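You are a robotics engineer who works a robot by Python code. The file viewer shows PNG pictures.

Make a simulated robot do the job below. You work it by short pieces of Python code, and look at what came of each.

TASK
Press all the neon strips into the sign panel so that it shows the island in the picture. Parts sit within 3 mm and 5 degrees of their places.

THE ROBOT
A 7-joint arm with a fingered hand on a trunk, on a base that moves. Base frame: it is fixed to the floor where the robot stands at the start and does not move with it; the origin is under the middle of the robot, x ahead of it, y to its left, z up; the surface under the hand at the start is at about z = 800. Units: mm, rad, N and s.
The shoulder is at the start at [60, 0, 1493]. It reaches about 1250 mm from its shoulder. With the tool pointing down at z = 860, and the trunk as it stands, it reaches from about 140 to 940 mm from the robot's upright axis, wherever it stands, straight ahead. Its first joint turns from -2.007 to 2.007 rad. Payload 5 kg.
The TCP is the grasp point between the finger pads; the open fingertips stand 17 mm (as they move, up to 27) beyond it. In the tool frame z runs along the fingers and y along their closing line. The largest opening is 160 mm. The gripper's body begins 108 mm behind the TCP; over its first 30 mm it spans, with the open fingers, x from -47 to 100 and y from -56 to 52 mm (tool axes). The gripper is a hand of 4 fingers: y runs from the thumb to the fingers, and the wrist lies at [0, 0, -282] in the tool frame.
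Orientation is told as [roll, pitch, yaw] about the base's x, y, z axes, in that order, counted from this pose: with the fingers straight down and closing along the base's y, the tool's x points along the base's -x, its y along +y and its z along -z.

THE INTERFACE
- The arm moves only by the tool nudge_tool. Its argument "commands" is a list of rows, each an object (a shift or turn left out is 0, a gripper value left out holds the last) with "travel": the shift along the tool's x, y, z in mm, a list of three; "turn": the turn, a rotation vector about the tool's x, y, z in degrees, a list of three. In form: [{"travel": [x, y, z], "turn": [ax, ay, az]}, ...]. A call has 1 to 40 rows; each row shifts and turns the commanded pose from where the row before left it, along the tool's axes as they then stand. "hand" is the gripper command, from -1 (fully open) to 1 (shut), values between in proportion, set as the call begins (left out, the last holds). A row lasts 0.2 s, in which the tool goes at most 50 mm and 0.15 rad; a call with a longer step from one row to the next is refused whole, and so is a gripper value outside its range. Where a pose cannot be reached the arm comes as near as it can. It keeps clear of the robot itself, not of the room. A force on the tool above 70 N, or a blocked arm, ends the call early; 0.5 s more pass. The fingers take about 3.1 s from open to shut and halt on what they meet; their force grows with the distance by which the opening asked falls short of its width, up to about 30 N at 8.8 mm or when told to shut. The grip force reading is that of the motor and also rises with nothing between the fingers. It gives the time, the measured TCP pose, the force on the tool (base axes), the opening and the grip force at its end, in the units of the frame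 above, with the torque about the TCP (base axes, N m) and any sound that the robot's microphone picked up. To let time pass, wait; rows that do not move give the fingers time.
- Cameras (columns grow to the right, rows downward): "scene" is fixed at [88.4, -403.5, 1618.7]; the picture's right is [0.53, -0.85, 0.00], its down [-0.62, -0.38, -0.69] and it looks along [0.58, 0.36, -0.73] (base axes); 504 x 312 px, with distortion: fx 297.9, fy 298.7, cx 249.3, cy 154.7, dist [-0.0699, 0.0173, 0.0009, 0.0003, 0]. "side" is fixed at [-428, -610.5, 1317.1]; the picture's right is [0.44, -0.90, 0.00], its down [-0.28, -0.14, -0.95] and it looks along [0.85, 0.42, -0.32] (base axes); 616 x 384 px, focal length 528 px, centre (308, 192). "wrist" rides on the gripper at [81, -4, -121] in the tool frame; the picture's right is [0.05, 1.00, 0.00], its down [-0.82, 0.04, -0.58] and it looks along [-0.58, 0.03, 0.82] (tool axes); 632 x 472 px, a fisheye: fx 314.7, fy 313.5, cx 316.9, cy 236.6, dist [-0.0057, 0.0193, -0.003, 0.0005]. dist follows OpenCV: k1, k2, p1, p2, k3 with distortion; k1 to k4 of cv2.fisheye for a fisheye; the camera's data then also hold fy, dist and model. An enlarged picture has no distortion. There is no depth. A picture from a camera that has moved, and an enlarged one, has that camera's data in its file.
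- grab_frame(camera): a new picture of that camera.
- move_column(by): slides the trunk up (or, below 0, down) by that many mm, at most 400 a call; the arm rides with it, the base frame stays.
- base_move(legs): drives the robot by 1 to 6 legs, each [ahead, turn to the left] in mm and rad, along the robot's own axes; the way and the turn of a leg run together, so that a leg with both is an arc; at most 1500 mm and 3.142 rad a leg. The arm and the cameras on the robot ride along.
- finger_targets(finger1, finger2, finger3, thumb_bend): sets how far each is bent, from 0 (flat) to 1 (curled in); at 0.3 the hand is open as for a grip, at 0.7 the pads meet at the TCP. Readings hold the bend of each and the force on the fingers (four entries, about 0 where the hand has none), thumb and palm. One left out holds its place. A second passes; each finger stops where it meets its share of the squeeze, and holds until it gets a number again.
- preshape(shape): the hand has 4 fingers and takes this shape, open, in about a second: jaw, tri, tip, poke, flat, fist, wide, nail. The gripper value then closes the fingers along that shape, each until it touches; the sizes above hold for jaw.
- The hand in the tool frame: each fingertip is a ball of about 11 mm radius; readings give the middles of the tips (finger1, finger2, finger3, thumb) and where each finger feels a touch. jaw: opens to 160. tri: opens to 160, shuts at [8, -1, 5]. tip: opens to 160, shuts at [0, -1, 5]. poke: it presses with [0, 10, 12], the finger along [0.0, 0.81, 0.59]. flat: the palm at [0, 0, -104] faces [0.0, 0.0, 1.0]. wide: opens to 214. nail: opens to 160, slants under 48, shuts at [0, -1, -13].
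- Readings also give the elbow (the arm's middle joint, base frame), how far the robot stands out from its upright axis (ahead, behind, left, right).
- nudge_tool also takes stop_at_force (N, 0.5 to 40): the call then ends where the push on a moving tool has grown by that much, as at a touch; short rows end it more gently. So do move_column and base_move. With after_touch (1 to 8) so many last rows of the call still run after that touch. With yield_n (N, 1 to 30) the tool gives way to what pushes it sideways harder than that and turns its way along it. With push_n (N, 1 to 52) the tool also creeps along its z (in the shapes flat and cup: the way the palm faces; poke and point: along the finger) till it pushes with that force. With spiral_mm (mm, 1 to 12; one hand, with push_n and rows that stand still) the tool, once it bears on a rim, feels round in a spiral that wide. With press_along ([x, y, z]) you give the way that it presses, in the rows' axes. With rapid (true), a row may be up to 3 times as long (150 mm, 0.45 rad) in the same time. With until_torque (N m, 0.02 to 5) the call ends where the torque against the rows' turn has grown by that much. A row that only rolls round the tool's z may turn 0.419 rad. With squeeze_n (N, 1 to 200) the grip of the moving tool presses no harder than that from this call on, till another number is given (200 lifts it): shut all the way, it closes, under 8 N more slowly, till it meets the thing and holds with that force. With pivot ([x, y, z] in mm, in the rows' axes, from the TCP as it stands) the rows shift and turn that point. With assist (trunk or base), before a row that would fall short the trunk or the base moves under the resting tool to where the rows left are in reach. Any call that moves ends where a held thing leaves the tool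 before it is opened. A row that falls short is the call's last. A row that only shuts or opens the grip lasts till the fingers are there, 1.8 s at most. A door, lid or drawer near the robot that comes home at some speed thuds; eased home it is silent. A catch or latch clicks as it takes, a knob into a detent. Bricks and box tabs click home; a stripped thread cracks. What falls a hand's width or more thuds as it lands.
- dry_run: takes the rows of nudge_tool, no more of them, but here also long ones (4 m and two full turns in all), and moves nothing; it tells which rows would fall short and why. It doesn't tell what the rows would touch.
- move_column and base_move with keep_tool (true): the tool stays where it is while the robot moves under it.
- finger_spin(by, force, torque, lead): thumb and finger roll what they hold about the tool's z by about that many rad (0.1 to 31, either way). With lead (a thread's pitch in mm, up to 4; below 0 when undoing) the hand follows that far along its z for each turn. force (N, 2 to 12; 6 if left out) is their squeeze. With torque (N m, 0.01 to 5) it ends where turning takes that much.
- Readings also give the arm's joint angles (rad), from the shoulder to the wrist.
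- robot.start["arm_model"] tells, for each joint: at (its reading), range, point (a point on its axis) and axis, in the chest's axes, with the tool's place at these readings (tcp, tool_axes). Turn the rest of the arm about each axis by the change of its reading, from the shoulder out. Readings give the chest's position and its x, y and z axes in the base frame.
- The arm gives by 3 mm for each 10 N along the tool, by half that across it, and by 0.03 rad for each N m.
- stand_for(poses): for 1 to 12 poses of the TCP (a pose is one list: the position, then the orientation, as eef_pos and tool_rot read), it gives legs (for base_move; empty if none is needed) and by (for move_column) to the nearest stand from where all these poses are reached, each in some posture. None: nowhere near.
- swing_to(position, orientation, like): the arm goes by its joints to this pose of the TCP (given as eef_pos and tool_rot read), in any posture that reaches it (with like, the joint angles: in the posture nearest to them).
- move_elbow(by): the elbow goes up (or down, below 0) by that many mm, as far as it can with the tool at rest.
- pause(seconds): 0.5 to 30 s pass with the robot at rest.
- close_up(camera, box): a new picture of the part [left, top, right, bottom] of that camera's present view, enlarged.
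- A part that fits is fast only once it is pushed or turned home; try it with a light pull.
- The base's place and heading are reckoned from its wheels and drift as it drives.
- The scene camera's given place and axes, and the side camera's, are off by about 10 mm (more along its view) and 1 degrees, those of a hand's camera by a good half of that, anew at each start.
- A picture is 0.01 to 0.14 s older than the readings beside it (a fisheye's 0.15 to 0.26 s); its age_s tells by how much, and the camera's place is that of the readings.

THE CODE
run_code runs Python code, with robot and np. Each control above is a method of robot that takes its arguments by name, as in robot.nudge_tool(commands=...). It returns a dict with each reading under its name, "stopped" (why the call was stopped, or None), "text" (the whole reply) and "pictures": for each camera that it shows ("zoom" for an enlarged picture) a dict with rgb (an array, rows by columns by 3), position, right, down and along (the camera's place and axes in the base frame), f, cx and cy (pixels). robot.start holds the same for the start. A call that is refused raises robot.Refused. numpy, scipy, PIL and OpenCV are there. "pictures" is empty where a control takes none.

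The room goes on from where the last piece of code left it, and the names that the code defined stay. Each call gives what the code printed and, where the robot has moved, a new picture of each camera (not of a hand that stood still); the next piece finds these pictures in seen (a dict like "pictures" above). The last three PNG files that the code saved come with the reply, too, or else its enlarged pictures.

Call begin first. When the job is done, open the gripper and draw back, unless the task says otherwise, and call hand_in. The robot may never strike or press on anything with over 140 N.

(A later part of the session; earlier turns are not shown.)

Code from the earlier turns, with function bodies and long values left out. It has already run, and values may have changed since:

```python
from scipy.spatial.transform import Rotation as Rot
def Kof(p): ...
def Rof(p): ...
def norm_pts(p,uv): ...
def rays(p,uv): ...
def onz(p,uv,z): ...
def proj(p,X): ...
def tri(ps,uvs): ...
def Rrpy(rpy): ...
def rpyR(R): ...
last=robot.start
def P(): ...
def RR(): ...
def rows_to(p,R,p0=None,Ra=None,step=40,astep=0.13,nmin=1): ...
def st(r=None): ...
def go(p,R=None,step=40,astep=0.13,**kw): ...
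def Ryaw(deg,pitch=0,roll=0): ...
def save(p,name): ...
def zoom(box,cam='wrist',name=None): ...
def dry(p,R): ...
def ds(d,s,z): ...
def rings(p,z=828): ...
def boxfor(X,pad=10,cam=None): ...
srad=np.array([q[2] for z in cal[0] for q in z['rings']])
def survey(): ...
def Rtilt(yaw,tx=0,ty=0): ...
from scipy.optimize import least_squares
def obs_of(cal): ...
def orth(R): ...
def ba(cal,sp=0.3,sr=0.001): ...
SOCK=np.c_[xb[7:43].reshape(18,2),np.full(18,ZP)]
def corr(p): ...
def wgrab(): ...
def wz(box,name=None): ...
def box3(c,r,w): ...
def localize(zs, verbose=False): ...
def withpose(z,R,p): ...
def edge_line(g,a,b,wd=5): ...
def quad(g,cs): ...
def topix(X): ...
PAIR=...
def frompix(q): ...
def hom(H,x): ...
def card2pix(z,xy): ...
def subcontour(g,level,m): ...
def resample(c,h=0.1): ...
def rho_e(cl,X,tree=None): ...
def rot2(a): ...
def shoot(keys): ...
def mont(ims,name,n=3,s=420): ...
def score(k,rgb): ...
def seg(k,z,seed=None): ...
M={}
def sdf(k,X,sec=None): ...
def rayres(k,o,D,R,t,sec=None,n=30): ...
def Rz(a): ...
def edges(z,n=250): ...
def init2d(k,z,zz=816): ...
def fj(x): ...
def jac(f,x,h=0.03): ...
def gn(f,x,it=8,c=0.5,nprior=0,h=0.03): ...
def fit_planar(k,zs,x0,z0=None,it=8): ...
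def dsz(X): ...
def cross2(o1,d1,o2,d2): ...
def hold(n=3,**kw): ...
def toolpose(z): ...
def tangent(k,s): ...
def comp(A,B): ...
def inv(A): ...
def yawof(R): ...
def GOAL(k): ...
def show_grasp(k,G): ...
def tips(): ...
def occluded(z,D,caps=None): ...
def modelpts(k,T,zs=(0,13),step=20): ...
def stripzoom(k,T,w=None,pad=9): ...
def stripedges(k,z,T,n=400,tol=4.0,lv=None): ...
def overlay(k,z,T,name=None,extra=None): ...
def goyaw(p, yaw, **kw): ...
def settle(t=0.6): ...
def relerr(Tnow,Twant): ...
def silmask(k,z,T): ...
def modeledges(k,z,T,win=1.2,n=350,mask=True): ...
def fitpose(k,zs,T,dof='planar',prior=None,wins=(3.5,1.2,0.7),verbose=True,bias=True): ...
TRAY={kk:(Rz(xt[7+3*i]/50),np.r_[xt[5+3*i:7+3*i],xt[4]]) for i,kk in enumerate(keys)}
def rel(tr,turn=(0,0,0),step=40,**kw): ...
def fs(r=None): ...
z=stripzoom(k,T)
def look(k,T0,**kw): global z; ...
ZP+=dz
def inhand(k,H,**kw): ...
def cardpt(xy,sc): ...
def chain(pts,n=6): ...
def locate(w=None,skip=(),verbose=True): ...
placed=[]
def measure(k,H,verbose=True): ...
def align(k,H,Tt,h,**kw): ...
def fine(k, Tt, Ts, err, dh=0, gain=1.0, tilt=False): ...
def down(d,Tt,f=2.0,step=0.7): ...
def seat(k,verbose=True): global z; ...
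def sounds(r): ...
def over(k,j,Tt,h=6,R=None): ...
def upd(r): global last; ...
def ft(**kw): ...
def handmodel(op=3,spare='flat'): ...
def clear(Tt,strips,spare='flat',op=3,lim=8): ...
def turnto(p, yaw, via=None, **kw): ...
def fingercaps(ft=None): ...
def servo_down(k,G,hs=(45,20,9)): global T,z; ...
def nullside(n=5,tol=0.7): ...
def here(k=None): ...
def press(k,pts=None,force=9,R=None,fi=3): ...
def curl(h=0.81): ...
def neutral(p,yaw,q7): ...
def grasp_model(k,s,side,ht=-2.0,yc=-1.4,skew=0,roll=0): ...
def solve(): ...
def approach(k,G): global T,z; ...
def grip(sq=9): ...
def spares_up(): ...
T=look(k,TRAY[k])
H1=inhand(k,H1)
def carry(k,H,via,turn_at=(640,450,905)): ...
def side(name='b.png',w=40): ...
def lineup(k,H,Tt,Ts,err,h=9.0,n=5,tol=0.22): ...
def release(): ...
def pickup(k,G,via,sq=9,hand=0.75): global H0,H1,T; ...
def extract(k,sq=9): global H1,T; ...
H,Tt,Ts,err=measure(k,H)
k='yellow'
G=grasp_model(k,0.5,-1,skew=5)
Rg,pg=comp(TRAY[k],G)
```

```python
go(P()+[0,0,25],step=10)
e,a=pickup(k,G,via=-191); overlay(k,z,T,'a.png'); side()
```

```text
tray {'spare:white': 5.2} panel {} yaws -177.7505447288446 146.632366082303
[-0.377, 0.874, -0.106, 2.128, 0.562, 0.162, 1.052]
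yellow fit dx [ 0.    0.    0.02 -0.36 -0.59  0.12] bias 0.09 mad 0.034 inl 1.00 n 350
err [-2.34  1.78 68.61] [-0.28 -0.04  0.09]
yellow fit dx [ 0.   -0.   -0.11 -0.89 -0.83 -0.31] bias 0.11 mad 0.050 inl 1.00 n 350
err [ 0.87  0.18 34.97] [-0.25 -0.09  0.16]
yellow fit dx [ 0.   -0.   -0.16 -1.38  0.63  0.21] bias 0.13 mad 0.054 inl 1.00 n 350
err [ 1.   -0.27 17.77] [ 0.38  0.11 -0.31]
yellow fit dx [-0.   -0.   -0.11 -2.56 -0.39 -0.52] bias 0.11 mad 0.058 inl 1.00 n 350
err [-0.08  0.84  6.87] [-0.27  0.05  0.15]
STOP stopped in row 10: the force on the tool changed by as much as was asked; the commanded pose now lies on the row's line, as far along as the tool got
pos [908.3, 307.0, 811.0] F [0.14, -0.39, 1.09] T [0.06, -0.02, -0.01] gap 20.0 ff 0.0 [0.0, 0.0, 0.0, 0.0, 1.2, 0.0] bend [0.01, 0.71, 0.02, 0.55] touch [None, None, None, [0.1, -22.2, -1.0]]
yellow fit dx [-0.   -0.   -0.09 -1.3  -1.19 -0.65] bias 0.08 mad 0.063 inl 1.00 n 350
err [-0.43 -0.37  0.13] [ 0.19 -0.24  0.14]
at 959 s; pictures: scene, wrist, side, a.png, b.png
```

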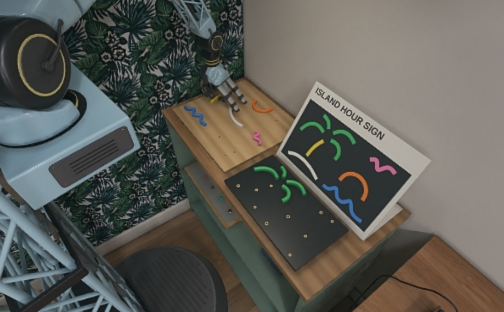

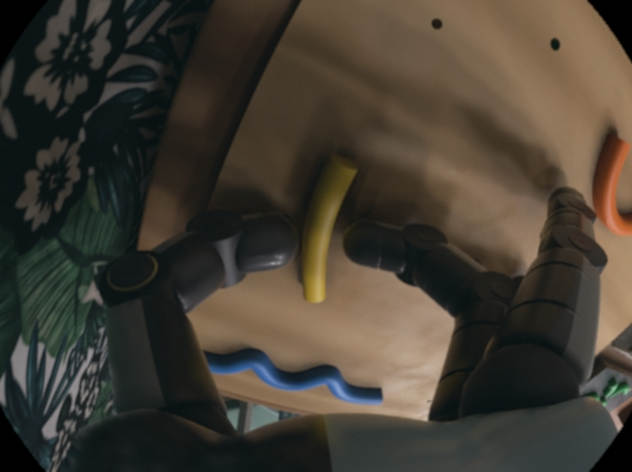

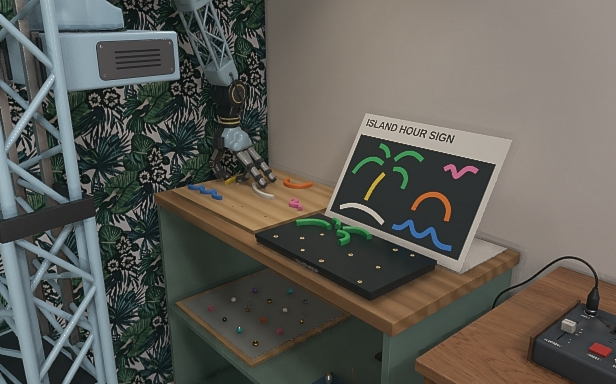

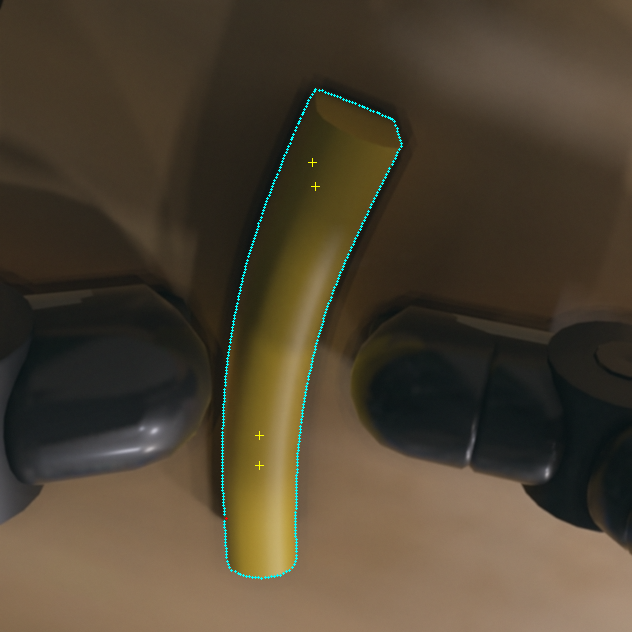

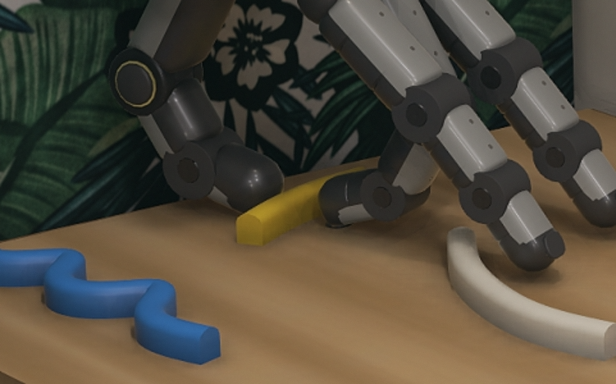

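```python
extract(k,sq=7)
```

```text
pos [909.0, 304.2, 816.3] F [-0.42, -2.56, 6.37] T [-0.79, -0.1, 0.01] gap 5.2 ff 7.1 [4.3, 4.8, 4.1, 0.0, 6.2, 0.0] bend [0.16, 0.74, 0.15, 0.59] touch [[29.9, 107.9, 7.2], [3.3, 3.8, -6.2], [-32.1, 104.8, 1.8], [-5.7, -7.9, -4.4]]
[[29.6, 108.3, -2.1], [0.0, 12.0, -11.3], [-30.3, 108.6, -2.5], [-0.3, -16.4, -13.1]]
pos [907.7, 306.1, 813.8] F [-0.32, -1.12, 2.48] T [-0.04, -0.02, -0.04] gap 126.4 ff 7.0 [0.0, 7.4, 0.0, 0.1, 5.2, 0.0] bend [0.04, 0.74, 0.04, 0.59] touch [None, [3.6, 5.3, -3.9], None, [-0.5, -6.5, -6.9]]
[[30.3, 121.4, -12.4], [0.0, 12.0, -11.3], [-30.3, 120.4, -10.7], [0.0, -16.3, -14.0]]
pos [907.7, 306.1, 813.8] F [-0.07, -1.03, 2.41] T [-0.02, 0.01, -0.05] gap 126.4 ff 6.5 [0.1, 7.4, 0.1, 0.1, 5.2, 0.1] bend [0.04, 0.74, 0.04, 0.59] touch [None, [4.3, 5.4, -4.5], None, [-0.8, -7.3, -6.5]]
pos [907.9, 306.0, 813.6] F [-1.05, 0.53, 3.44] T [-0.02, -0.01, -0.01] gap 126.4 ff 6.8 [0.0, 7.2, 0.0, 0.0, 6.6, 0.0] bend [0.04, 0.74, 0.04, 0.59] touch [None, [4.2, 5.4, -4.0], None, [-2.2, -7.1, -6.8]]
pos [907.9, 306.0, 813.6] F [-1.16, 0.32, 3.28] T [-0.03, -0.01, -0.04] gap 126.4 ff 6.7 [0.0, 7.2, 0.0, 0.1, 6.6, 0.0] bend [0.04, 0.74, 0.04, 0.59] touch [None, [3.8, 5.9, -3.9], None, [-2.4, -7.8, -6.9]]
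yellow fit dx [ 0.   -0.    1.29 -2.34 -1.59 -0.07] bias 0.25 mad 0.077 inl 1.00 n 245
H0 [-1.09  1.05  2.47]
pos [908.7, 305.1, 816.4] F [-0.15, 1.11, 0.25] T [0.03, 0.02, -0.04] gap 126.4 ff 5.8 [0.1, 5.2, 0.0, 0.1, 5.9, 0.0] bend [0.04, 0.74, 0.04, 0.59] touch [None, [4.1, 4.6, -4.7], None, [-3.8, -8.5, -3.5]]
pos [908.7, 305.2, 816.4] F [-0.17, 0.37, -0.06] T [-0.01, 0.02, -0.08] gap 126.4 ff 5.9 [0.0, 5.5, 0.0, 0.0, 5.7, 0.1] bend [0.04, 0.74, 0.04, 0.59] touch [None, [4.5, 5.1, -3.9], None, [-4.1, -7.1, -3.7]]
pos [909.1, 306.2, 819.0] F [-0.17, 0.02, -1.22] T [0.03, 0.0, -0.07] gap 126.2 ff 4.7 [0.1, 4.9, 0.0, 0.1, 4.7, 0.0] bend [0.04, 0.74, 0.04, 0.59] touch [None, [4.7, 5.5, -2.5], None, [-3.9, -7.2, -3.7]]
yellow fit dx [ 5.71 -0.15 -0.03  0.77  0.4  -0.44] bias 0.11 mad 0.043 inl 1.00 n 229
in hand [-0.31  0.68  2.91] change [5.7  0.36 0.03] tilt [-0.34  5.98]
pos [909.9, 306.4, 824.0] F [-0.06, -0.17, 0.17] T [-0.02, 0.02, 0.0] gap 126.4 ff 5.1 [0.0, 4.5, 0.0, 0.0, 4.9, 0.1] bend [0.03, 0.74, 0.08, 0.59] touch [None, [1.4, 5.2, -2.4], None, [0.0, -7.0, -3.9]]
pos [908.1, 305.7, 824.6] F [-0.27, 0.26, -0.47] T [0.0, 0.01, -0.01] gap 126.4 ff 4.5 [0.1, 4.5, 0.1, 0.0, 4.6, 0.0] bend [0.03, 0.74, 0.08, 0.6] touch [None, [1.0, 5.2, -3.6], None, [0.9, -7.5, -2.0]]
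yellow fit dx [-3.3  -0.52  2.7   0.25 -0.27 -0.21] bias 0.10 mad 0.038 inl 0.95 n 223
in hand [-0.06  0.96  3.12] change [-3.32  0.4  -2.71] tilt [-0.54  2.7 ]
pos [909.2, 306.3, 849.5] F [-0.09, 0.14, -0.05] T [-0.02, 0.01, -0.03] gap 126.4 ff 4.7 [0.0, 4.5, 0.0, 0.0, 4.7, 0.0] bend [0.03, 0.74, 0.08, 0.6] touch [None, [1.0, 5.4, -3.9], None, [0.7, -6.2, -3.2]]
yellow fit dx [-1.3   0.55  0.1  -0.22 -0.12 -0.5 ] bias 0.08 mad 0.037 inl 1.00 n 247
in hand [-0.29  1.07  3.62] change [-1.27 -0.6  -0.11] tilt [0.07 1.42]
at 978 s; pictures: scene, wrist, side, a.png, b.png
```

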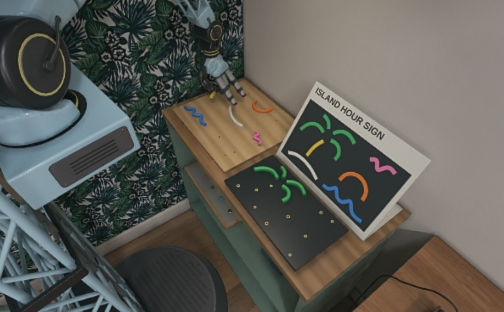

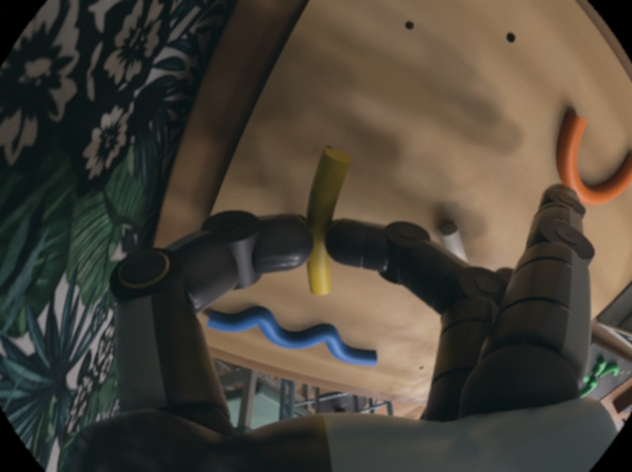

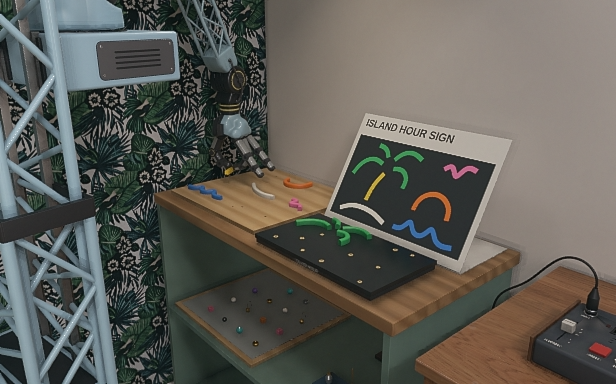

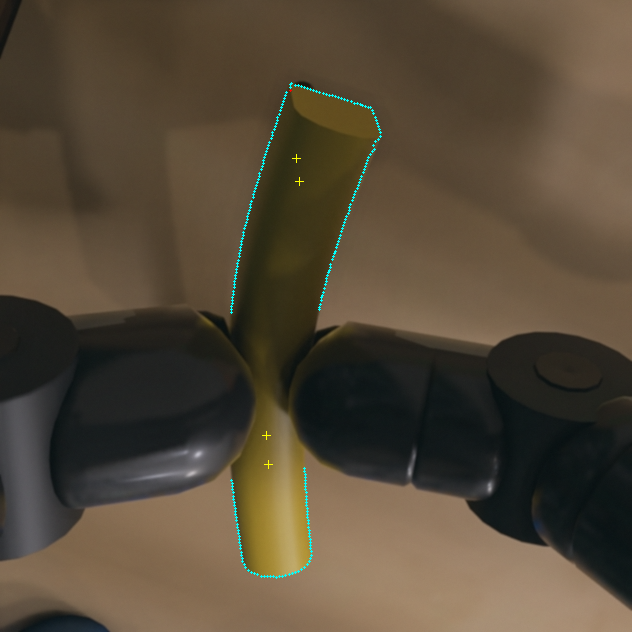

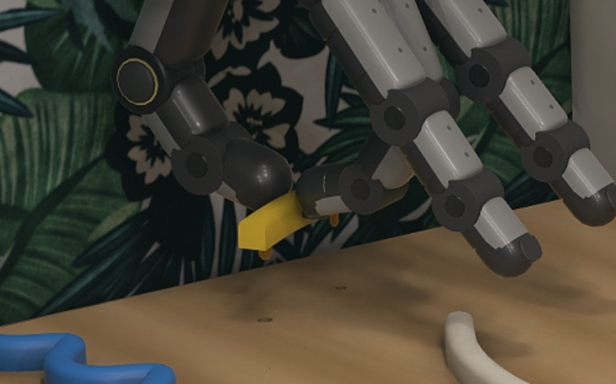

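```python
for i in range(3):
    settle(3.0); fs(); H1=inhand(k,H1)
```

```text
pos [909.1, 306.3, 849.5] F [0.15, 0.07, -0.31] T [0.03, 0.0, -0.01] gap 126.4 ff 4.3 [0.0, 4.5, 0.0, 0.1, 4.6, 0.0] bend [0.03, 0.74, 0.08, 0.6] touch [None, [0.1, 5.4, -2.9], None, [1.7, -6.5, -2.7]]
yellow fit dx [ 0.08  0.1  -0.02 -0.07 -0.02 -0.12] bias 0.09 mad 0.037 inl 1.00 n 247
in hand [-0.37  1.09  3.74] change [ 0.09 -0.1   0.02] tilt [0.17 1.51]
pos [909.1, 306.3, 849.5] F [0.03, -0.13, -0.24] T [0.0, 0.02, -0.03] gap 126.4 ff 4.9 [0.0, 4.5, 0.0, 0.0, 4.6, 0.0] bend [0.03, 0.74, 0.08, 0.6] touch [None, [1.0, 4.9, -3.3], None, [0.8, -6.6, -3.0]]
yellow fit dx [-0.11 -0.06  0.01  0.02 -0.    0.02] bias 0.09 mad 0.035 inl 1.00 n 247
in hand [-0.35  1.09  3.72] change [-0.11  0.06 -0.01] tilt [0.11 1.4 ]
pos [909.2, 306.3, 849.5] F [0.1, -0.15, -0.1] T [0.01, -0.01, 0.01] gap 126.4 ff 4.5 [0.0, 4.5, 0.0, 0.1, 4.5, 0.0] bend [0.03, 0.74, 0.08, 0.6] touch [None, [1.1, 4.5, -3.3], None, [0.5, -6.5, -3.2]]
yellow fit dx [ 0.09  0.21 -0.02 -0.12 -0.03 -0.17] bias 0.10 mad 0.037 inl 1.00 n 247
in hand [-0.48  1.12  3.88] change [ 0.1  -0.21  0.02] tilt [0.32 1.5 ]
at 987 s; pictures: scene, wrist, side, 1477_zoom.png, 1481_zoom.png, 1485_zoom.png
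```

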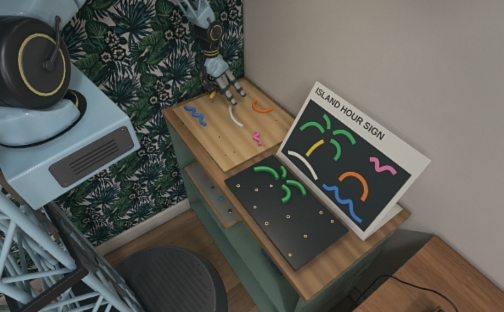

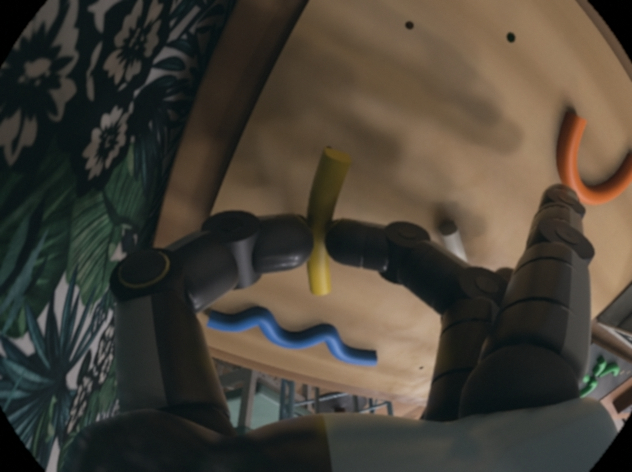

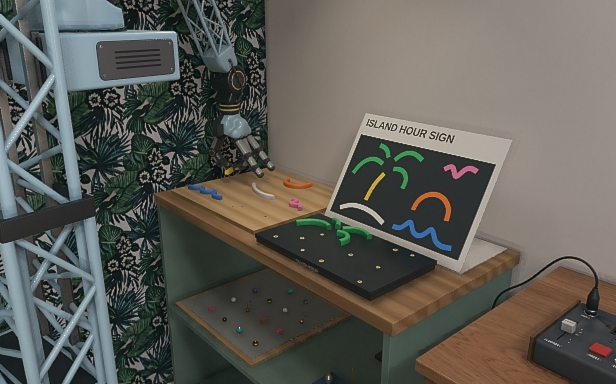

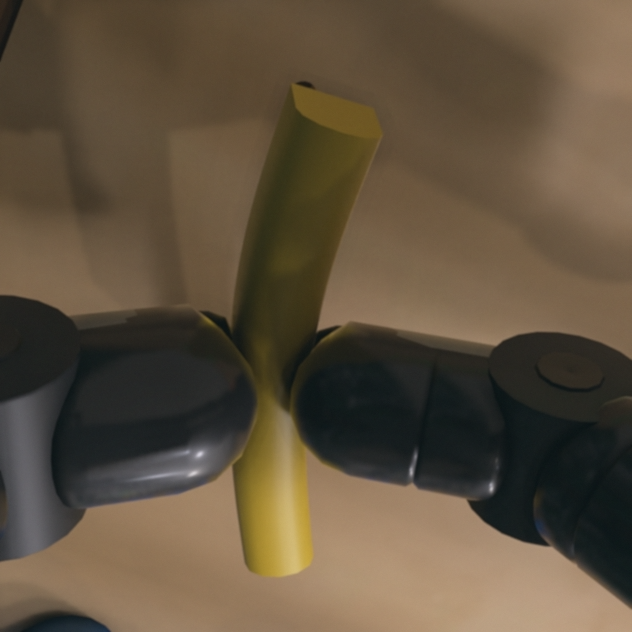

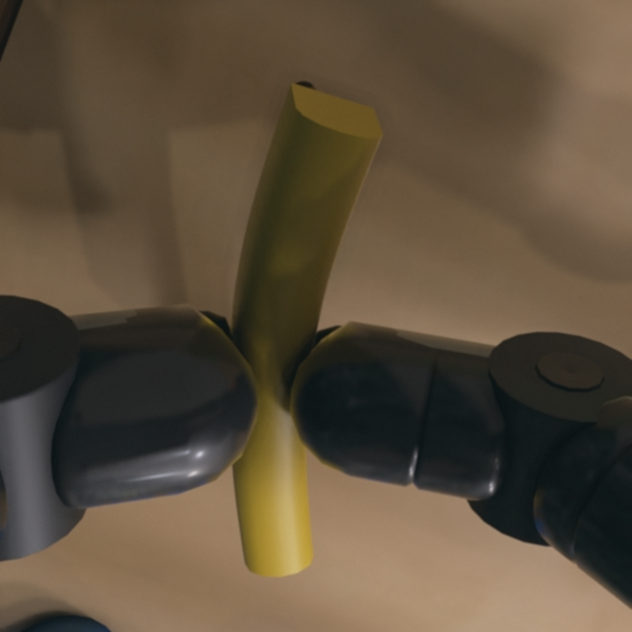

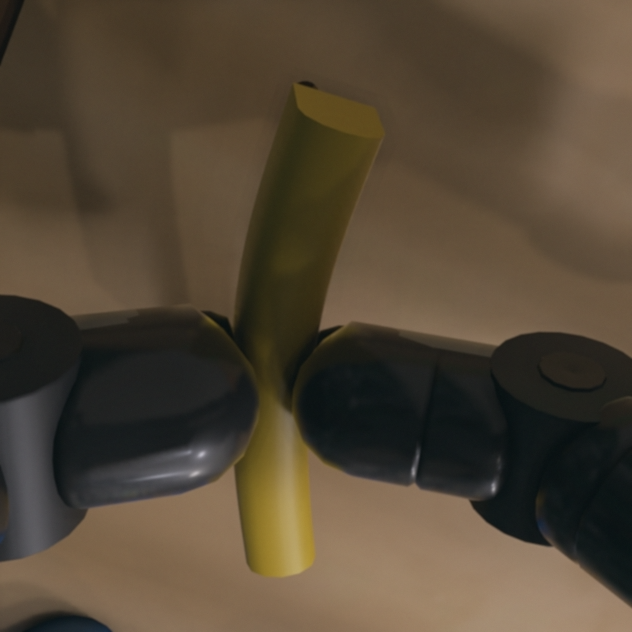

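```python
H,Tt,Ts,err=carry(k,H1,via=-35)
H,Tt,Ts,err=lineup(k,H,Tt,Ts,err); fs()
overlay(k,z,comp(toolpose(z),H),'a.png'); side()
```

```text
pos [604.0, -119.6, 895.1] F [-0.04, -0.31, -0.35] T [0.01, -0.01, 0.0] gap 126.4 ff 3.9 [0.0, 4.6, 0.0, 0.0, 4.5, 0.0] bend [0.03, 0.74, 0.08, 0.6] touch [None, [1.1, 4.3, -2.6], None, [0.9, -7.8, -3.0]]
[0.403, 0.97, 0.035, 2.224, 0.56, -0.061, 1.059] [[ 581.65  120.09 1641.5 ]]
yellow fit dx [ 0.31 -1.08 -0.05  0.26 -0.19  0.37] bias 0.17 mad 0.032 inl 1.00 n 246
in hand [-0.16  1.11  3.51] change [0.91 0.67 0.06] tilt [-0.34  2.41]
loc n 3 dr mrad [ 0.57 -0.02  1.38] dp [-0.08 -0.74  1.1 ] rms 0.14
yellow fit dx [-0.49 -0.02  0.08  0.23 -0.14  0.44] bias 0.15 mad 0.030 inl 1.00 n 246
in hand [0.12 1.1  3.07] change [-0.38  0.31 -0.06] tilt [-0.65  2.03]
pin tips minus sockets (d,s,z) [ 2.88  0.57 16.92  2.95  0.83 17.44] strip rot [-0.74 -0.15  0.3 ] height 24.18
loc n 2 dr mrad [-0.11  0.05  0.61] dp [-0.1  -0.85  0.09] rms 0.03
yellow fit dx [-0.   -0.04  0.01  0.06 -0.03  0.12] bias 0.14 mad 0.032 inl 1.00 n 246
in hand [0.18 1.09 2.96] change [ 0.02  0.04 -0.01] tilt [-0.69  2.06]
pin tips minus sockets (d,s,z) [-0.23  0.68  6.01 -0.26  0.55  6.11] strip rot [-0.28  0.08 -0.16] height 13.06
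yellow fit dx [-0.25 -0.07  0.04  0.12 -0.08  0.24] bias 0.13 mad 0.036 inl 1.00 n 247
in hand [0.33 1.09 2.71] change [-0.16  0.21 -0.03] tilt [-0.89  1.9 ]
pin tips minus sockets (d,s,z) [-0.51 -0.24  3.01 -0.54 -0.34  3.27] strip rot [-0.53  0.05 -0.12] height 10.14
yellow fit dx [ 0.09  0.02 -0.02 -0.04  0.02 -0.07] bias 0.13 mad 0.035 inl 1.00 n 247
in hand [0.28 1.1  2.79] change [ 0.06 -0.07  0.01] tilt [-0.83  1.96]
pin tips minus sockets (d,s,z) [-0.08 -0.13  1.5   0.01  0.18  1.65] strip rot [-0.38  0.09  0.36] height 8.57
pos [602.0, -118.4, 836.9] F [0.16, 0.01, -0.22] T [-0.01, -0.02, 0.03] gap 126.4 ff 4.6 [0.0, 4.6, 0.0, 0.1, 4.6, 0.1] bend [0.03, 0.74, 0.08, 0.6] touch [None, [1.5, 4.7, -2.8], None, [1.4, -6.7, -3.7]]
at 1003 s; pictures: scene, wrist, side, a.png, b.png
```

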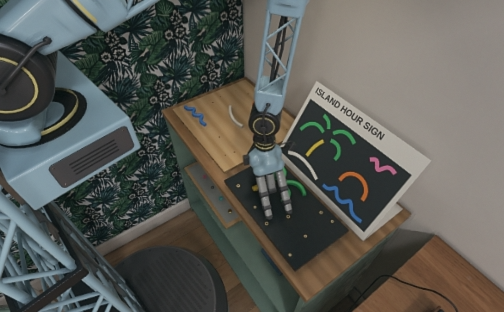

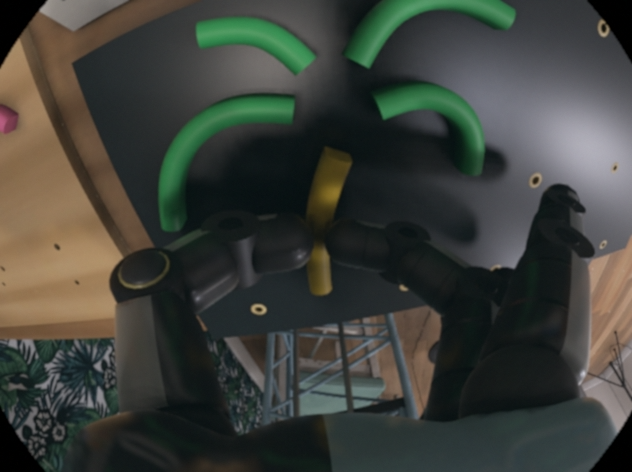

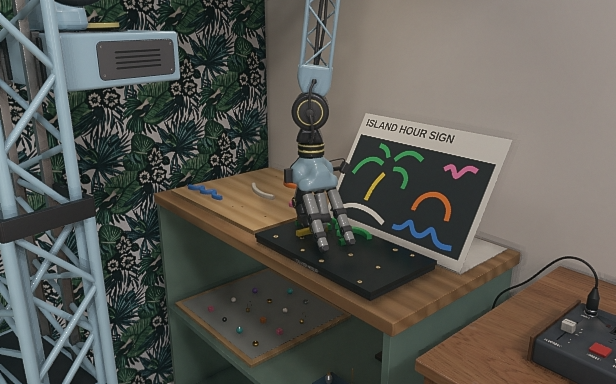

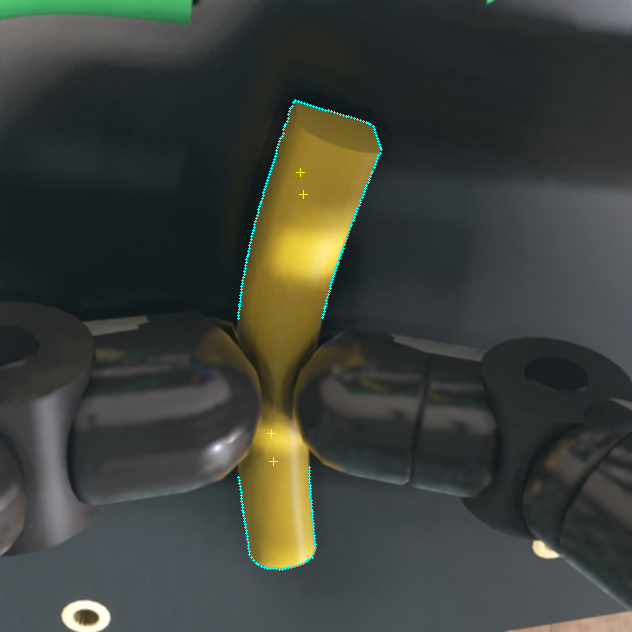

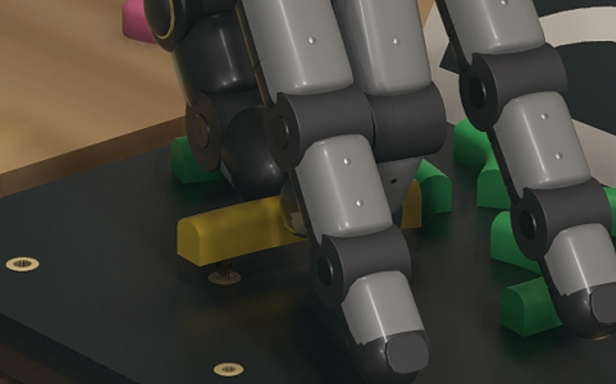

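```python
wl,n=locate()
for kk in ['gB','gC','gsmall']:
    zz=stripzoom(kk,GOAL(kk),wl); zz=withpose(zz,Rof(wl),wl['position'])
    T_=fitpose(kk,zz,GOAL(kk),prior=[0.05,0.05,3,3,3,0.05]); pins=np.c_[M[kk]['pins'],[0,0]]@T_[0].T+T_[1]
    print(kk,dsz(pins-SOCK[list(PAIR[kk])]).ravel())
```

```text
loc n 2 dr mrad [-0.21  0.04  0.8 ] dp [-0.32 -1.33 -0.19] rms 0.04
gB fit dx [-0.   -0.01  0.42  0.02 -0.33  0.  ] bias 0.11 mad 0.084 inl 0.99 n 350
gB [ 0.36 -0.17  0.   -0.06 -0.42  0.  ]
gC fit dx [ 0.   -0.   -0.   -0.09 -0.13 -0.  ] bias -0.01 mad 0.063 inl 0.93 n 290
gC [-0.03 -0.16  0.   -0.03 -0.16 -0.  ]
gsmall fit dx [-0.    0.   -0.13 -0.13 -0.08 -0.  ] bias 0.11 mad 0.036 inl 1.00 n 350
gsmall [-0.12 -0.12 -0.   -0.06 -0.15 -0.  ]
at 1003 s; pictures: 1534_zoom.png, 1535_zoom.png, 1536_zoom.png
```

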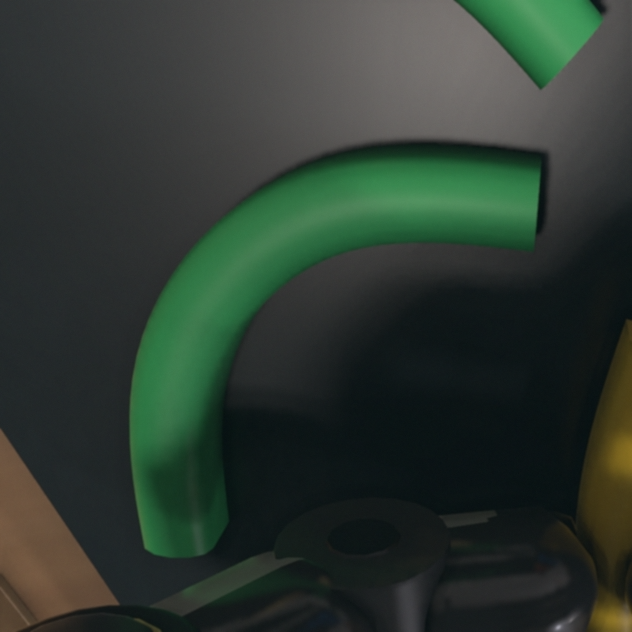

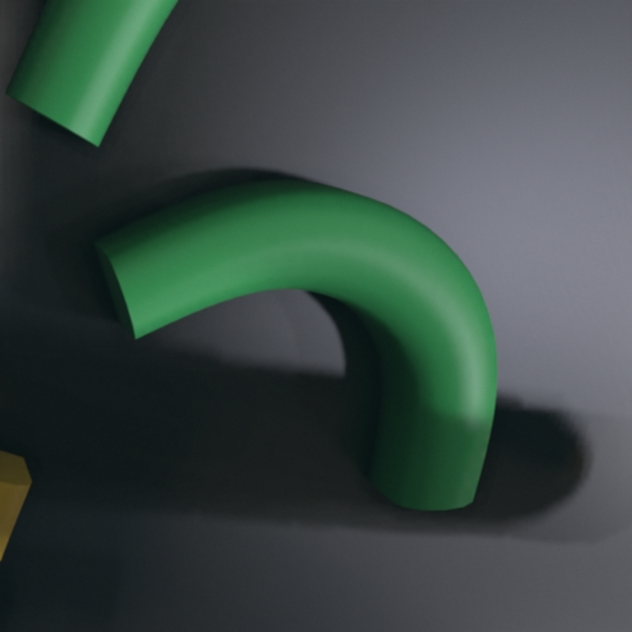

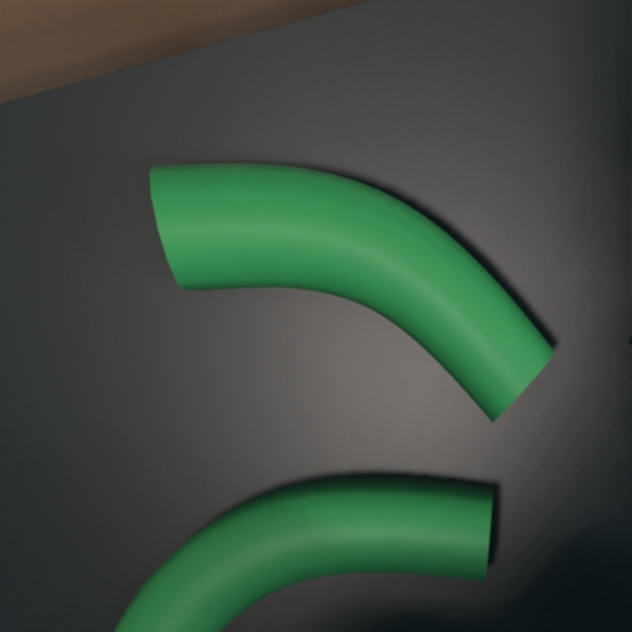

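```python
down(Ts[1][2]-ZP-3.5,Tt,f=2,step=0.6); H,Tt,Ts,err=measure(k,H)
overlay(k,z,comp(toolpose(z),H),'a.png'); side()
```

```text
STOP stopped in row 9: the force on the tool changed by as much as was asked; the commanded pose now lies on the row's line, as far along as the tool got
pos [601.9, -118.5, 831.2] F [0.29, 0.64, -0.01] T [0.01, 0.01, -0.02] gap 126.4 ff 5.3 [0.0, 4.7, 0.0, 0.0, 5.4, 0.1] bend [0.03, 0.74, 0.08, 0.6] touch [None, [2.1, 5.0, -3.0], None, [0.1, -7.5, -2.1]]
loc n 1 dr mrad [-0.36  0.15  0.43] dp [-0.65 -0.96 -0.22] rms 0.03
yellow fit dx [ 0.2   0.44 -0.15 -0.07  0.05  0.01] bias 0.13 mad 0.039 inl 1.00 n 247
in hand [0.2  1.1  2.78] change [-0.11 -0.48  0.13] tilt [-0.36  1.85]
pin tips minus sockets (d,s,z) [-1.35 -0.18 -4.26 -1.32 -0.09 -4.44] strip rot [-0.31  0.52  0.11] height 2.65
at 1006 s; pictures: scene, wrist, side, a.png, b.png
```

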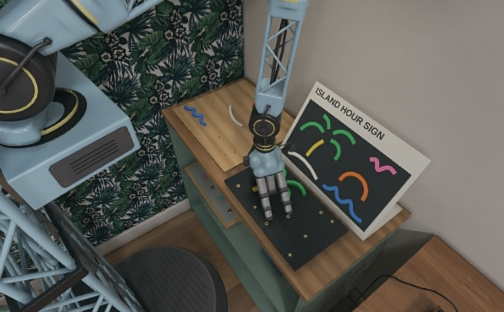

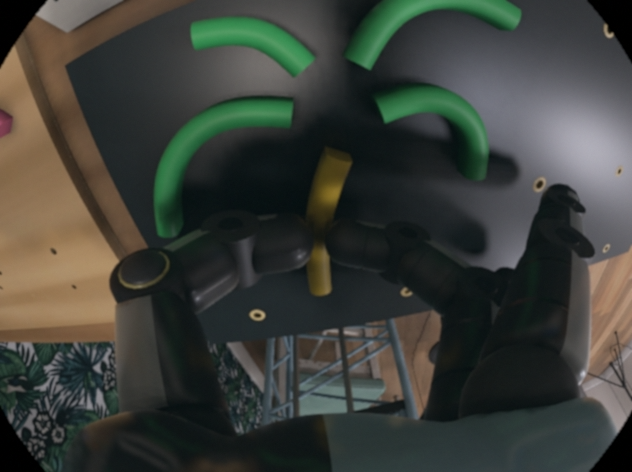

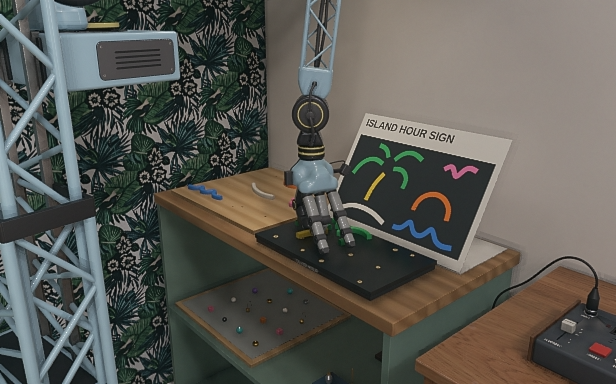

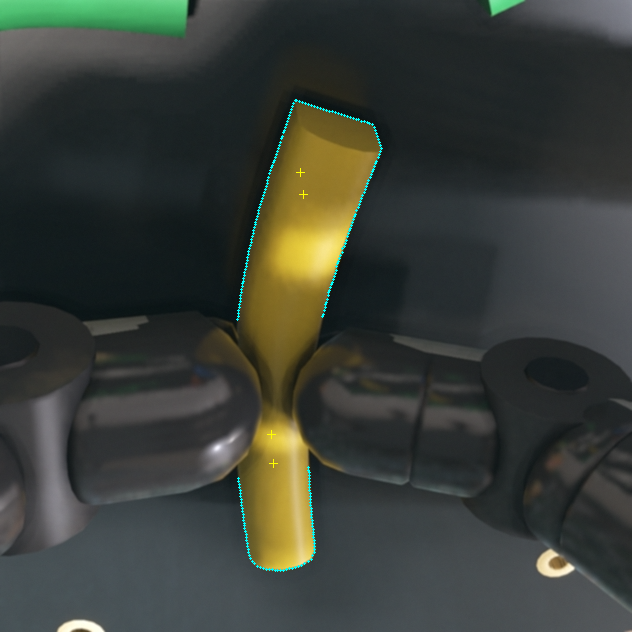

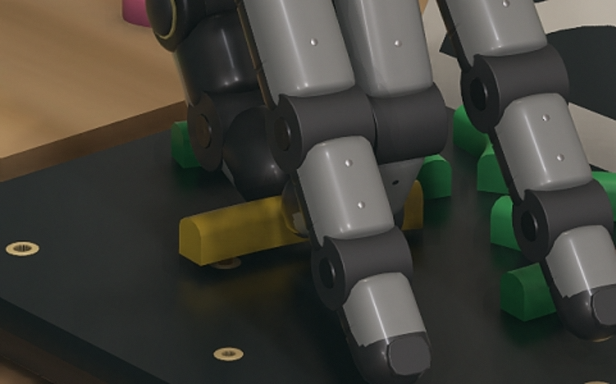

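```python
locate0=locate
def locate(w=None,skip=(),verbose=True):
    w=w or wgrab(); uv=proj(w,SOCK); D=SOCK-w['position']; D/=np.linalg.norm(D,axis=1)[:,None]
    w['caps']=fingercaps(); vis=~occluded(w,D)&(uv[:,0]>90)&(uv[:,0]<540)&(uv[:,1]>25)&(uv[:,1]<385); vis0=vis.copy()
    for kk in list(placed)+list(skip): vis[list(PAIR[kk])]=False
    todo=set(np.nonzero(vis)[0]); zs=[]; ctr=np.array([320,220.])
    while todo and len(zs)<3:
        j=min(todo,key=lambda j:np.linalg.norm(uv[j]-ctr)); grp=[j]
        for i in sorted(todo-{j},key=lambda i:np.linalg.norm(uv[i]-uv[j])):
            if np.ptp(uv[grp+[i]],axis=0).max()<190: grp.append(i)
        todo-=set(grp); c=(uv[grp].min(0)+uv[grp].max(0))/2; hw=max(np.ptp(uv[grp],axis=0).max()/2+22,55)
        zs.append(wz([max(0,c[0]-hw),max(0,c[1]-hw),min(631,c[0]+hw),min(471,c[1]+hw)]))
    O=[]
    for z_ in zs:
        for u,ce,rad,res in rings(z_,ZP):
            dd=np.linalg.norm(SOCK[:,:2]-ce,axis=1); j=dd.argmin()
            if dd[j]<5 and abs(rad-1.04*srad[j])<0.45: O.append((SOCK[j],Rof(z_)@norm_pts(z_,u)[0]/1.0,0.0002))
    ns=len(O); R=Rof(w); p=w['position']
    if ns<4:
        cand=[kk for kk in placed if kk not in skip and vis0[list(PAIR[kk])].all()]
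        cand.sort(key=lambda kk:np.linalg.norm(uv[list(PAIR[kk])].mean(0)-ctr))
        for kk in cand[:3]:
            try:
                zz=stripzoom(kk,GOAL(kk),w); T_=fitpose(kk,zz,GOAL(kk),prior=[1e-3,1e-3,3,3,3,1e-3],verbose=False); r=zz['fit'][1]
                if len(r)<150 or np.mean(abs(r)<0.3)<0.85: continue
                for pin in M[kk]['pins']:
                    X=GOAL(kk)[0]@np.r_[pin,6]+GOAL(kk)[1]; Y=T_[0]@np.r_[pin,6]+T_[1]; O.append((X,Y-p,0.0006))
            except Exception as ex: print('landmark',kk,ex)
    if not O: print('no landmarks'); return w,0
    X=np.array([o[0] for o in O]); nn=np.array([o[1] for o in O])@R; nn=nn[:,:2]/nn[:,2:]; sg=np.array([o[2] for o in O])[:,None]
    def f(x):
        c=(X-p-x[3:]*0.8)@(Rot.from_rotvec(x[:3]*0.0013).as_matrix()@R)
        return np.r_[((c[:,:2]/c[:,2:]-nn)/sg).ravel(),x]
    s=least_squares(f,np.zeros(6),loss='soft_l1',f_scale=2); x=s.x
    if verbose: print('loc sockets',ns,'strip pts',len(O)-ns,'dr mrad',x[:3]*1.3,'dp',x[3:]*0.8,'rms',np.std(s.fun[:-6]).round(2))
    return withpose(w,Rot.from_rotvec(x[:3]*0.0013).as_matrix()@R,p+x[3:]*0.8),len(O)
print(norm_pts(z,np.array([[300.,300.]])))
H,Tt,Ts,err=measure(k,H)
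down(3.0,Tt,f=2.5,step=0.6); H,Tt,Ts,err=measure(k,H)
if Ts[1][2]-ZP<4:
    release(); seat(k); press(k); placed.append(k); seat(k)
side()
```

```text
[[ 0.03 -0.09  1.  ]]
loc sockets 0 strip pts 6 dr mrad [-0.47 -0.18  0.48] dp [ 0.53 -1.69  0.72] rms 2.78
yellow fit dx [ 0.09  0.03 -0.02 -0.05  0.03 -0.1 ] bias 0.14 mad 0.042 inl 1.00 n 246
in hand [0.14 1.1  2.88] change [ 0.05 -0.08  0.01] tilt [-0.28  1.91]
pin tips minus sockets (d,s,z) [ 0.   -0.36 -3.42  0.02 -0.28 -3.66] strip rot [-0.22  0.53  0.1 ] height 3.46
pos [602.6, -119.6, 827.9] F [-0.78, 0.31, -0.27] T [0.02, 0.01, -0.03] gap 126.4 ff 5.0 [0.0, 4.9, 0.1, 0.1, 5.0, 0.0] bend [0.03, 0.74, 0.08, 0.6] touch [None, [1.9, 4.7, -3.0], None, [-0.2, -6.8, -2.8]]
loc sockets 0 strip pts 6 dr mrad [-0.54 -0.23 -0.28] dp [ 1.26 -0.97  0.8 ] rms 3.03
yellow fit dx [-0.72  0.24  0.02 -0.16 -0.02 -0.04] bias 0.11 mad 0.043 inl 1.00 n 246
in hand [0.02 1.22 2.93] change [-0.72  0.24  0.  ] tilt [-0.52  1.18]
pin tips minus sockets (d,s,z) [ 0.08 -0.47 -7.    0.11 -0.38 -7.05] strip rot [-0.92  0.82  0.11] height -0.03
pos [602.7, -119.7, 827.9] F [0.09, -0.24, -0.26] T [0.0, 0.0, -0.02] gap 19.3 ff 0.1 [0.0, 0.0, 0.0, 0.1, 0.0, 0.0] bend [0.03, 0.71, 0.01, 0.56] touch None
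yellow fit dx [-0.6   0.16  0.14 -0.11 -0.11 -0.48] bias 0.16 mad 0.067 inl 1.00 n 350
yellow seat: pins minus sockets [-0.08 -0.21 -0.6  -0.04 -0.09 -0.37] n 9
   >>> heard: snap at 1018.9
press force [-0.1, 0.5, 3.0] [None, None, None, [0.0, -22.1, -0.7]] [0.1, 0.1, 0.1, 0.0, 4.0, 0.0]
press force [0.0, -0.2, 5.2] [None, None, None, [-0.8, -22.2, -0.2]] [0.0, 0.0, 0.1, 0.0, 5.5, 0.0]
yellow fit dx [-0.14 -0.77  0.11  0.01 -0.02  0.32] bias 0.11 mad 0.024 inl 1.00 n 185
yellow seat: pins minus sockets [ 0.01 -0.05  0.02  0.03  0.03  0.63] n 9
at 1027 s; pictures: scene, wrist, side, b.png
```

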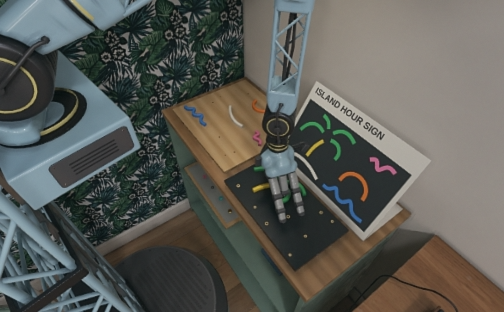

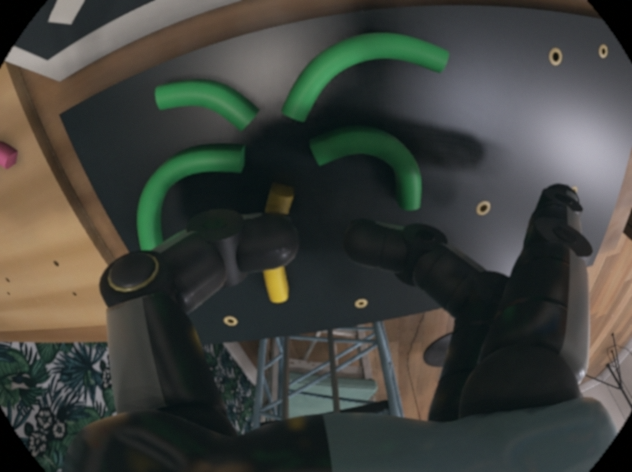

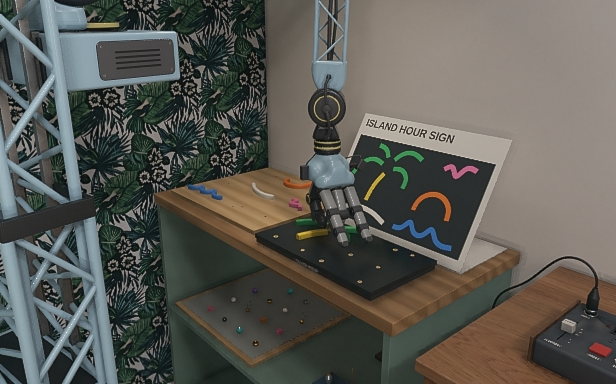

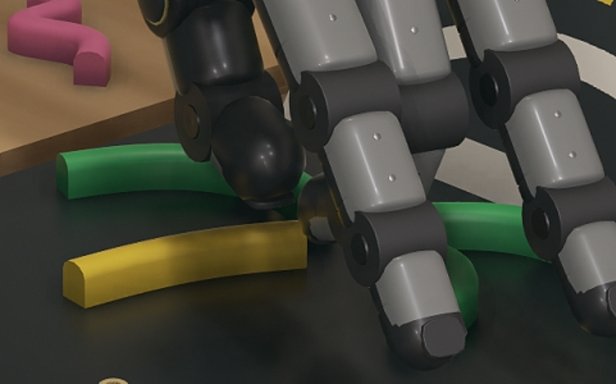

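```python
go(P()+[0,0,25],step=10); q=dsz(P())[0]; go(ds(min(q[0],610),q[1],930),step=25); go(ds(620,450,950),step=35); settle()
for h in (0.75,0.82,0.88,0.94,1.0):
    hold(3,hand=h,squeeze_n=7); settle(1.0); print(h,last['bend'],last['fingertips'],last['finger forces'])
hold(3,hand=0.75,squeeze_n=200); settle(1.0); fs()
for kk,args in (('orange',(0.7,1,-5)),('white',(0.6,-1,-5)),('pink',(0.66,-1,0)),('blue',(0.5,-1,0))):
    G_=grasp_model(kk,args[0],args[1],skew=args[2]); Rg,pg=comp(TRAY[kk],G_)
    com=modelpts(kk,inv(G_)).mean(0)
    print(kk,dsz(pg),yawof(Rg),dsz(comp(GOAL(kk),G_)[1]),yawof(comp(GOAL(kk),G_)[0]),'com in tool',com)
print(last['joint angles'],yawof(RR()))
```

```text
0.75 [0.03, 0.71, 0.01, 0.56] [[30.3, 121.4, -12.4], [0.0, 20.3, -11.1], [-29.6, 124.7, -15.6], [-0.2, -22.8, -14.1]] [0.1, 0.0, 0.0, 0.1, 0.0, 0.0]
0.82 [0.02, 0.71, 0.02, 0.57] [[29.8, 123.6, -14.5], [0.6, 17.9, -10.7], [-29.6, 121.2, -12.5], [-1.2, -20.1, -14.5]] [0.0, 0.0, 0.0, 0.0, 0.0, 0.1]
0.88 [0.01, 0.73, 0.01, 0.58] [[30.7, 124.6, -14.7], [0.0, 15.3, -12.0], [-30.5, 125.0, -15.5], [-0.3, -18.1, -13.9]] [0.0, 0.0, 0.0, 0.0, 0.1, 0.0]
0.94 [0.03, 0.73, 0.02, 0.6] [[29.6, 122.2, -12.1], [0.4, 13.7, -11.4], [-29.9, 124.1, -14.9], [-0.1, -14.5, -13.2]] [0.0, 0.0, 0.0, 0.0, 0.1, 0.0]
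1.0 [0.2, 0.75, 0.26, 0.85] [[30.3, 101.6, 1.2], [0.4, 7.4, -11.9], [-30.0, 94.6, 4.3], [-0.4, -11.0, -13.7]] [0.1, 0.0, 0.0, 0.0, 0.0, 0.0]
pos [747.3, 162.8, 949.1] F [-0.04, -0.49, 0.06] T [-0.01, 0.02, -0.04] gap 20.1 ff 0.1 [0.1, 0.0, 0.0, 0.0, 0.1, 0.0] bend [0.01, 0.7, 0.03, 0.55] touch None
orange [[813.97 506.2  810.49]] 40.17295443610534 [[617.17 -64.77 823.2 ]] -155.36582102251288 com in tool [ 14.3 -25.6  -8.5]
white [[707.63 507.81 810.49]] -136.72767226697528 [[541.48 121.39 823.2 ]] 54.853845124595374 com in tool [-13.14   6.52  -8.5 ]
pink [[714.77 329.05 810.49]] 87.83694861399977 [[688.92 -75.27 823.2 ]] 122.16275590246052 com in tool [-7.18 -8.26 -8.5 ]
blue [[583.02 592.44 810.49]] 106.43874072099037 [[531.12 -39.33 823.2 ]] 99.96118470640162 com in tool [ 0.33 -6.04 -8.5 ]
[-0.541, 0.906, -0.286, 2.101, 0.84, 0.281, 1.527] 142.83837832611422
at 1046 s; pictures: scene, wrist, side
```

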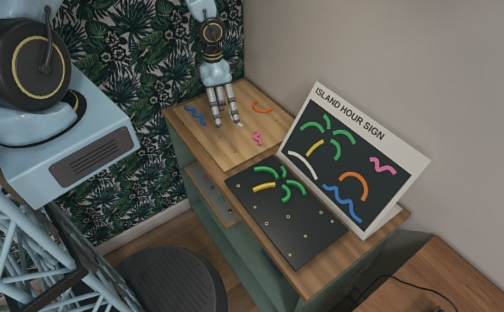

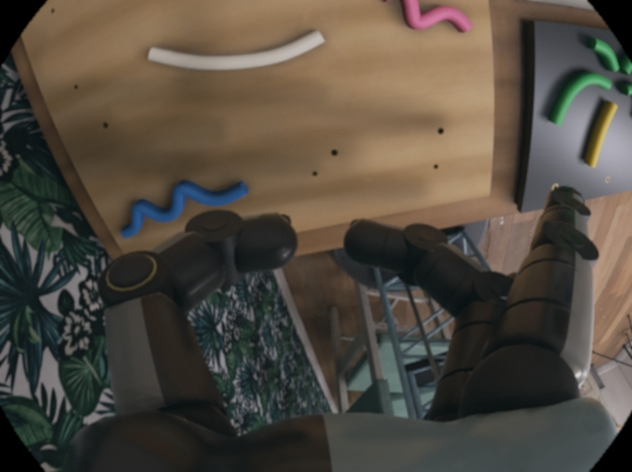

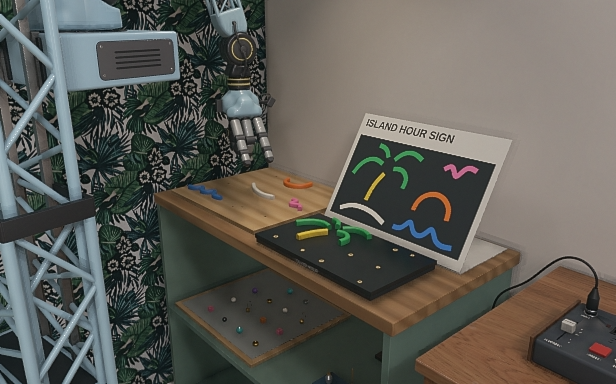

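```python
k='orange'; G=grasp_model(k,0.7,1,skew=-5)
e,a=pickup(k,G,via=257); overlay(k,z,T,'a.png'); side()
```

```text
tray {'spare:white': 3.3} panel {'spare:card': 11.9} yaws 40.17295443610534 -155.36582102251288
[0.047, 0.929, 0.38, 2.112, -1.154, 0.333, -1.18]
t 1058.6 pos [729.8, 173.9, 1019.7] rpy [ 0.23  0.11 39.88] F [-0.3, -1.2, -0.3] T [0.0, 0.01, 0.0] gap 20.1 ff 0.1 stop None
[-0.276, 0.717, 0.031, 2.203, -0.082, 0.227, -2.115] [[ 479.97  377.28 1743.6 ]]
orange fit dx [ 0.   -0.    0.28  0.46 -1.06 -0.16] bias 0.03 mad 0.053 inl 1.00 n 335
err [ 2.1   1.96 70.57] [-0.22  0.02 -0.06]
orange fit dx [ 0.   -0.    0.59  0.67  0.91  0.24] bias 0.02 mad 0.054 inl 1.00 n 317
err [-0.05  0.4  34.72] [-0.24  0.19 -0.26]
orange fit dx [ 0.   -0.    0.16  0.65  0.8  -0.36] bias 0.01 mad 0.056 inl 1.00 n 323
err [ 0.35 -0.1  16.45] [0.25 0.19 0.02]
orange fit dx [ 0.   -0.   -0.12  1.21  0.09  0.81] bias 0.01 mad 0.053 inl 0.98 n 329
err [-2.4  -0.04  7.28] [-0.18 -0.34  0.36]
STOP stopped in row 8: the force on the tool changed by as much as was asked; the commanded pose now lies on the row's line, as far along as the tool got
pos [948.7, 140.0, 811.3] F [-0.4, -0.03, 0.7] T [0.01, 0.01, -0.01] gap 20.6 ff 0.1 [0.0, 0.7, 0.0, 0.0, 0.0, 0.1] bend [0.01, 0.7, 0.03, 0.55] touch [None, [2.4, 17.9, -0.8], None, None]
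orange fit dx [ 0.   -0.   -0.18  0.52  0.12  1.09] bias -0.01 mad 0.057 inl 0.97 n 332
err [ 0.48 -0.42  0.61] [0.28 0.19 0.39]
at 1074 s; pictures: scene, wrist, side, a.png, b.png
```

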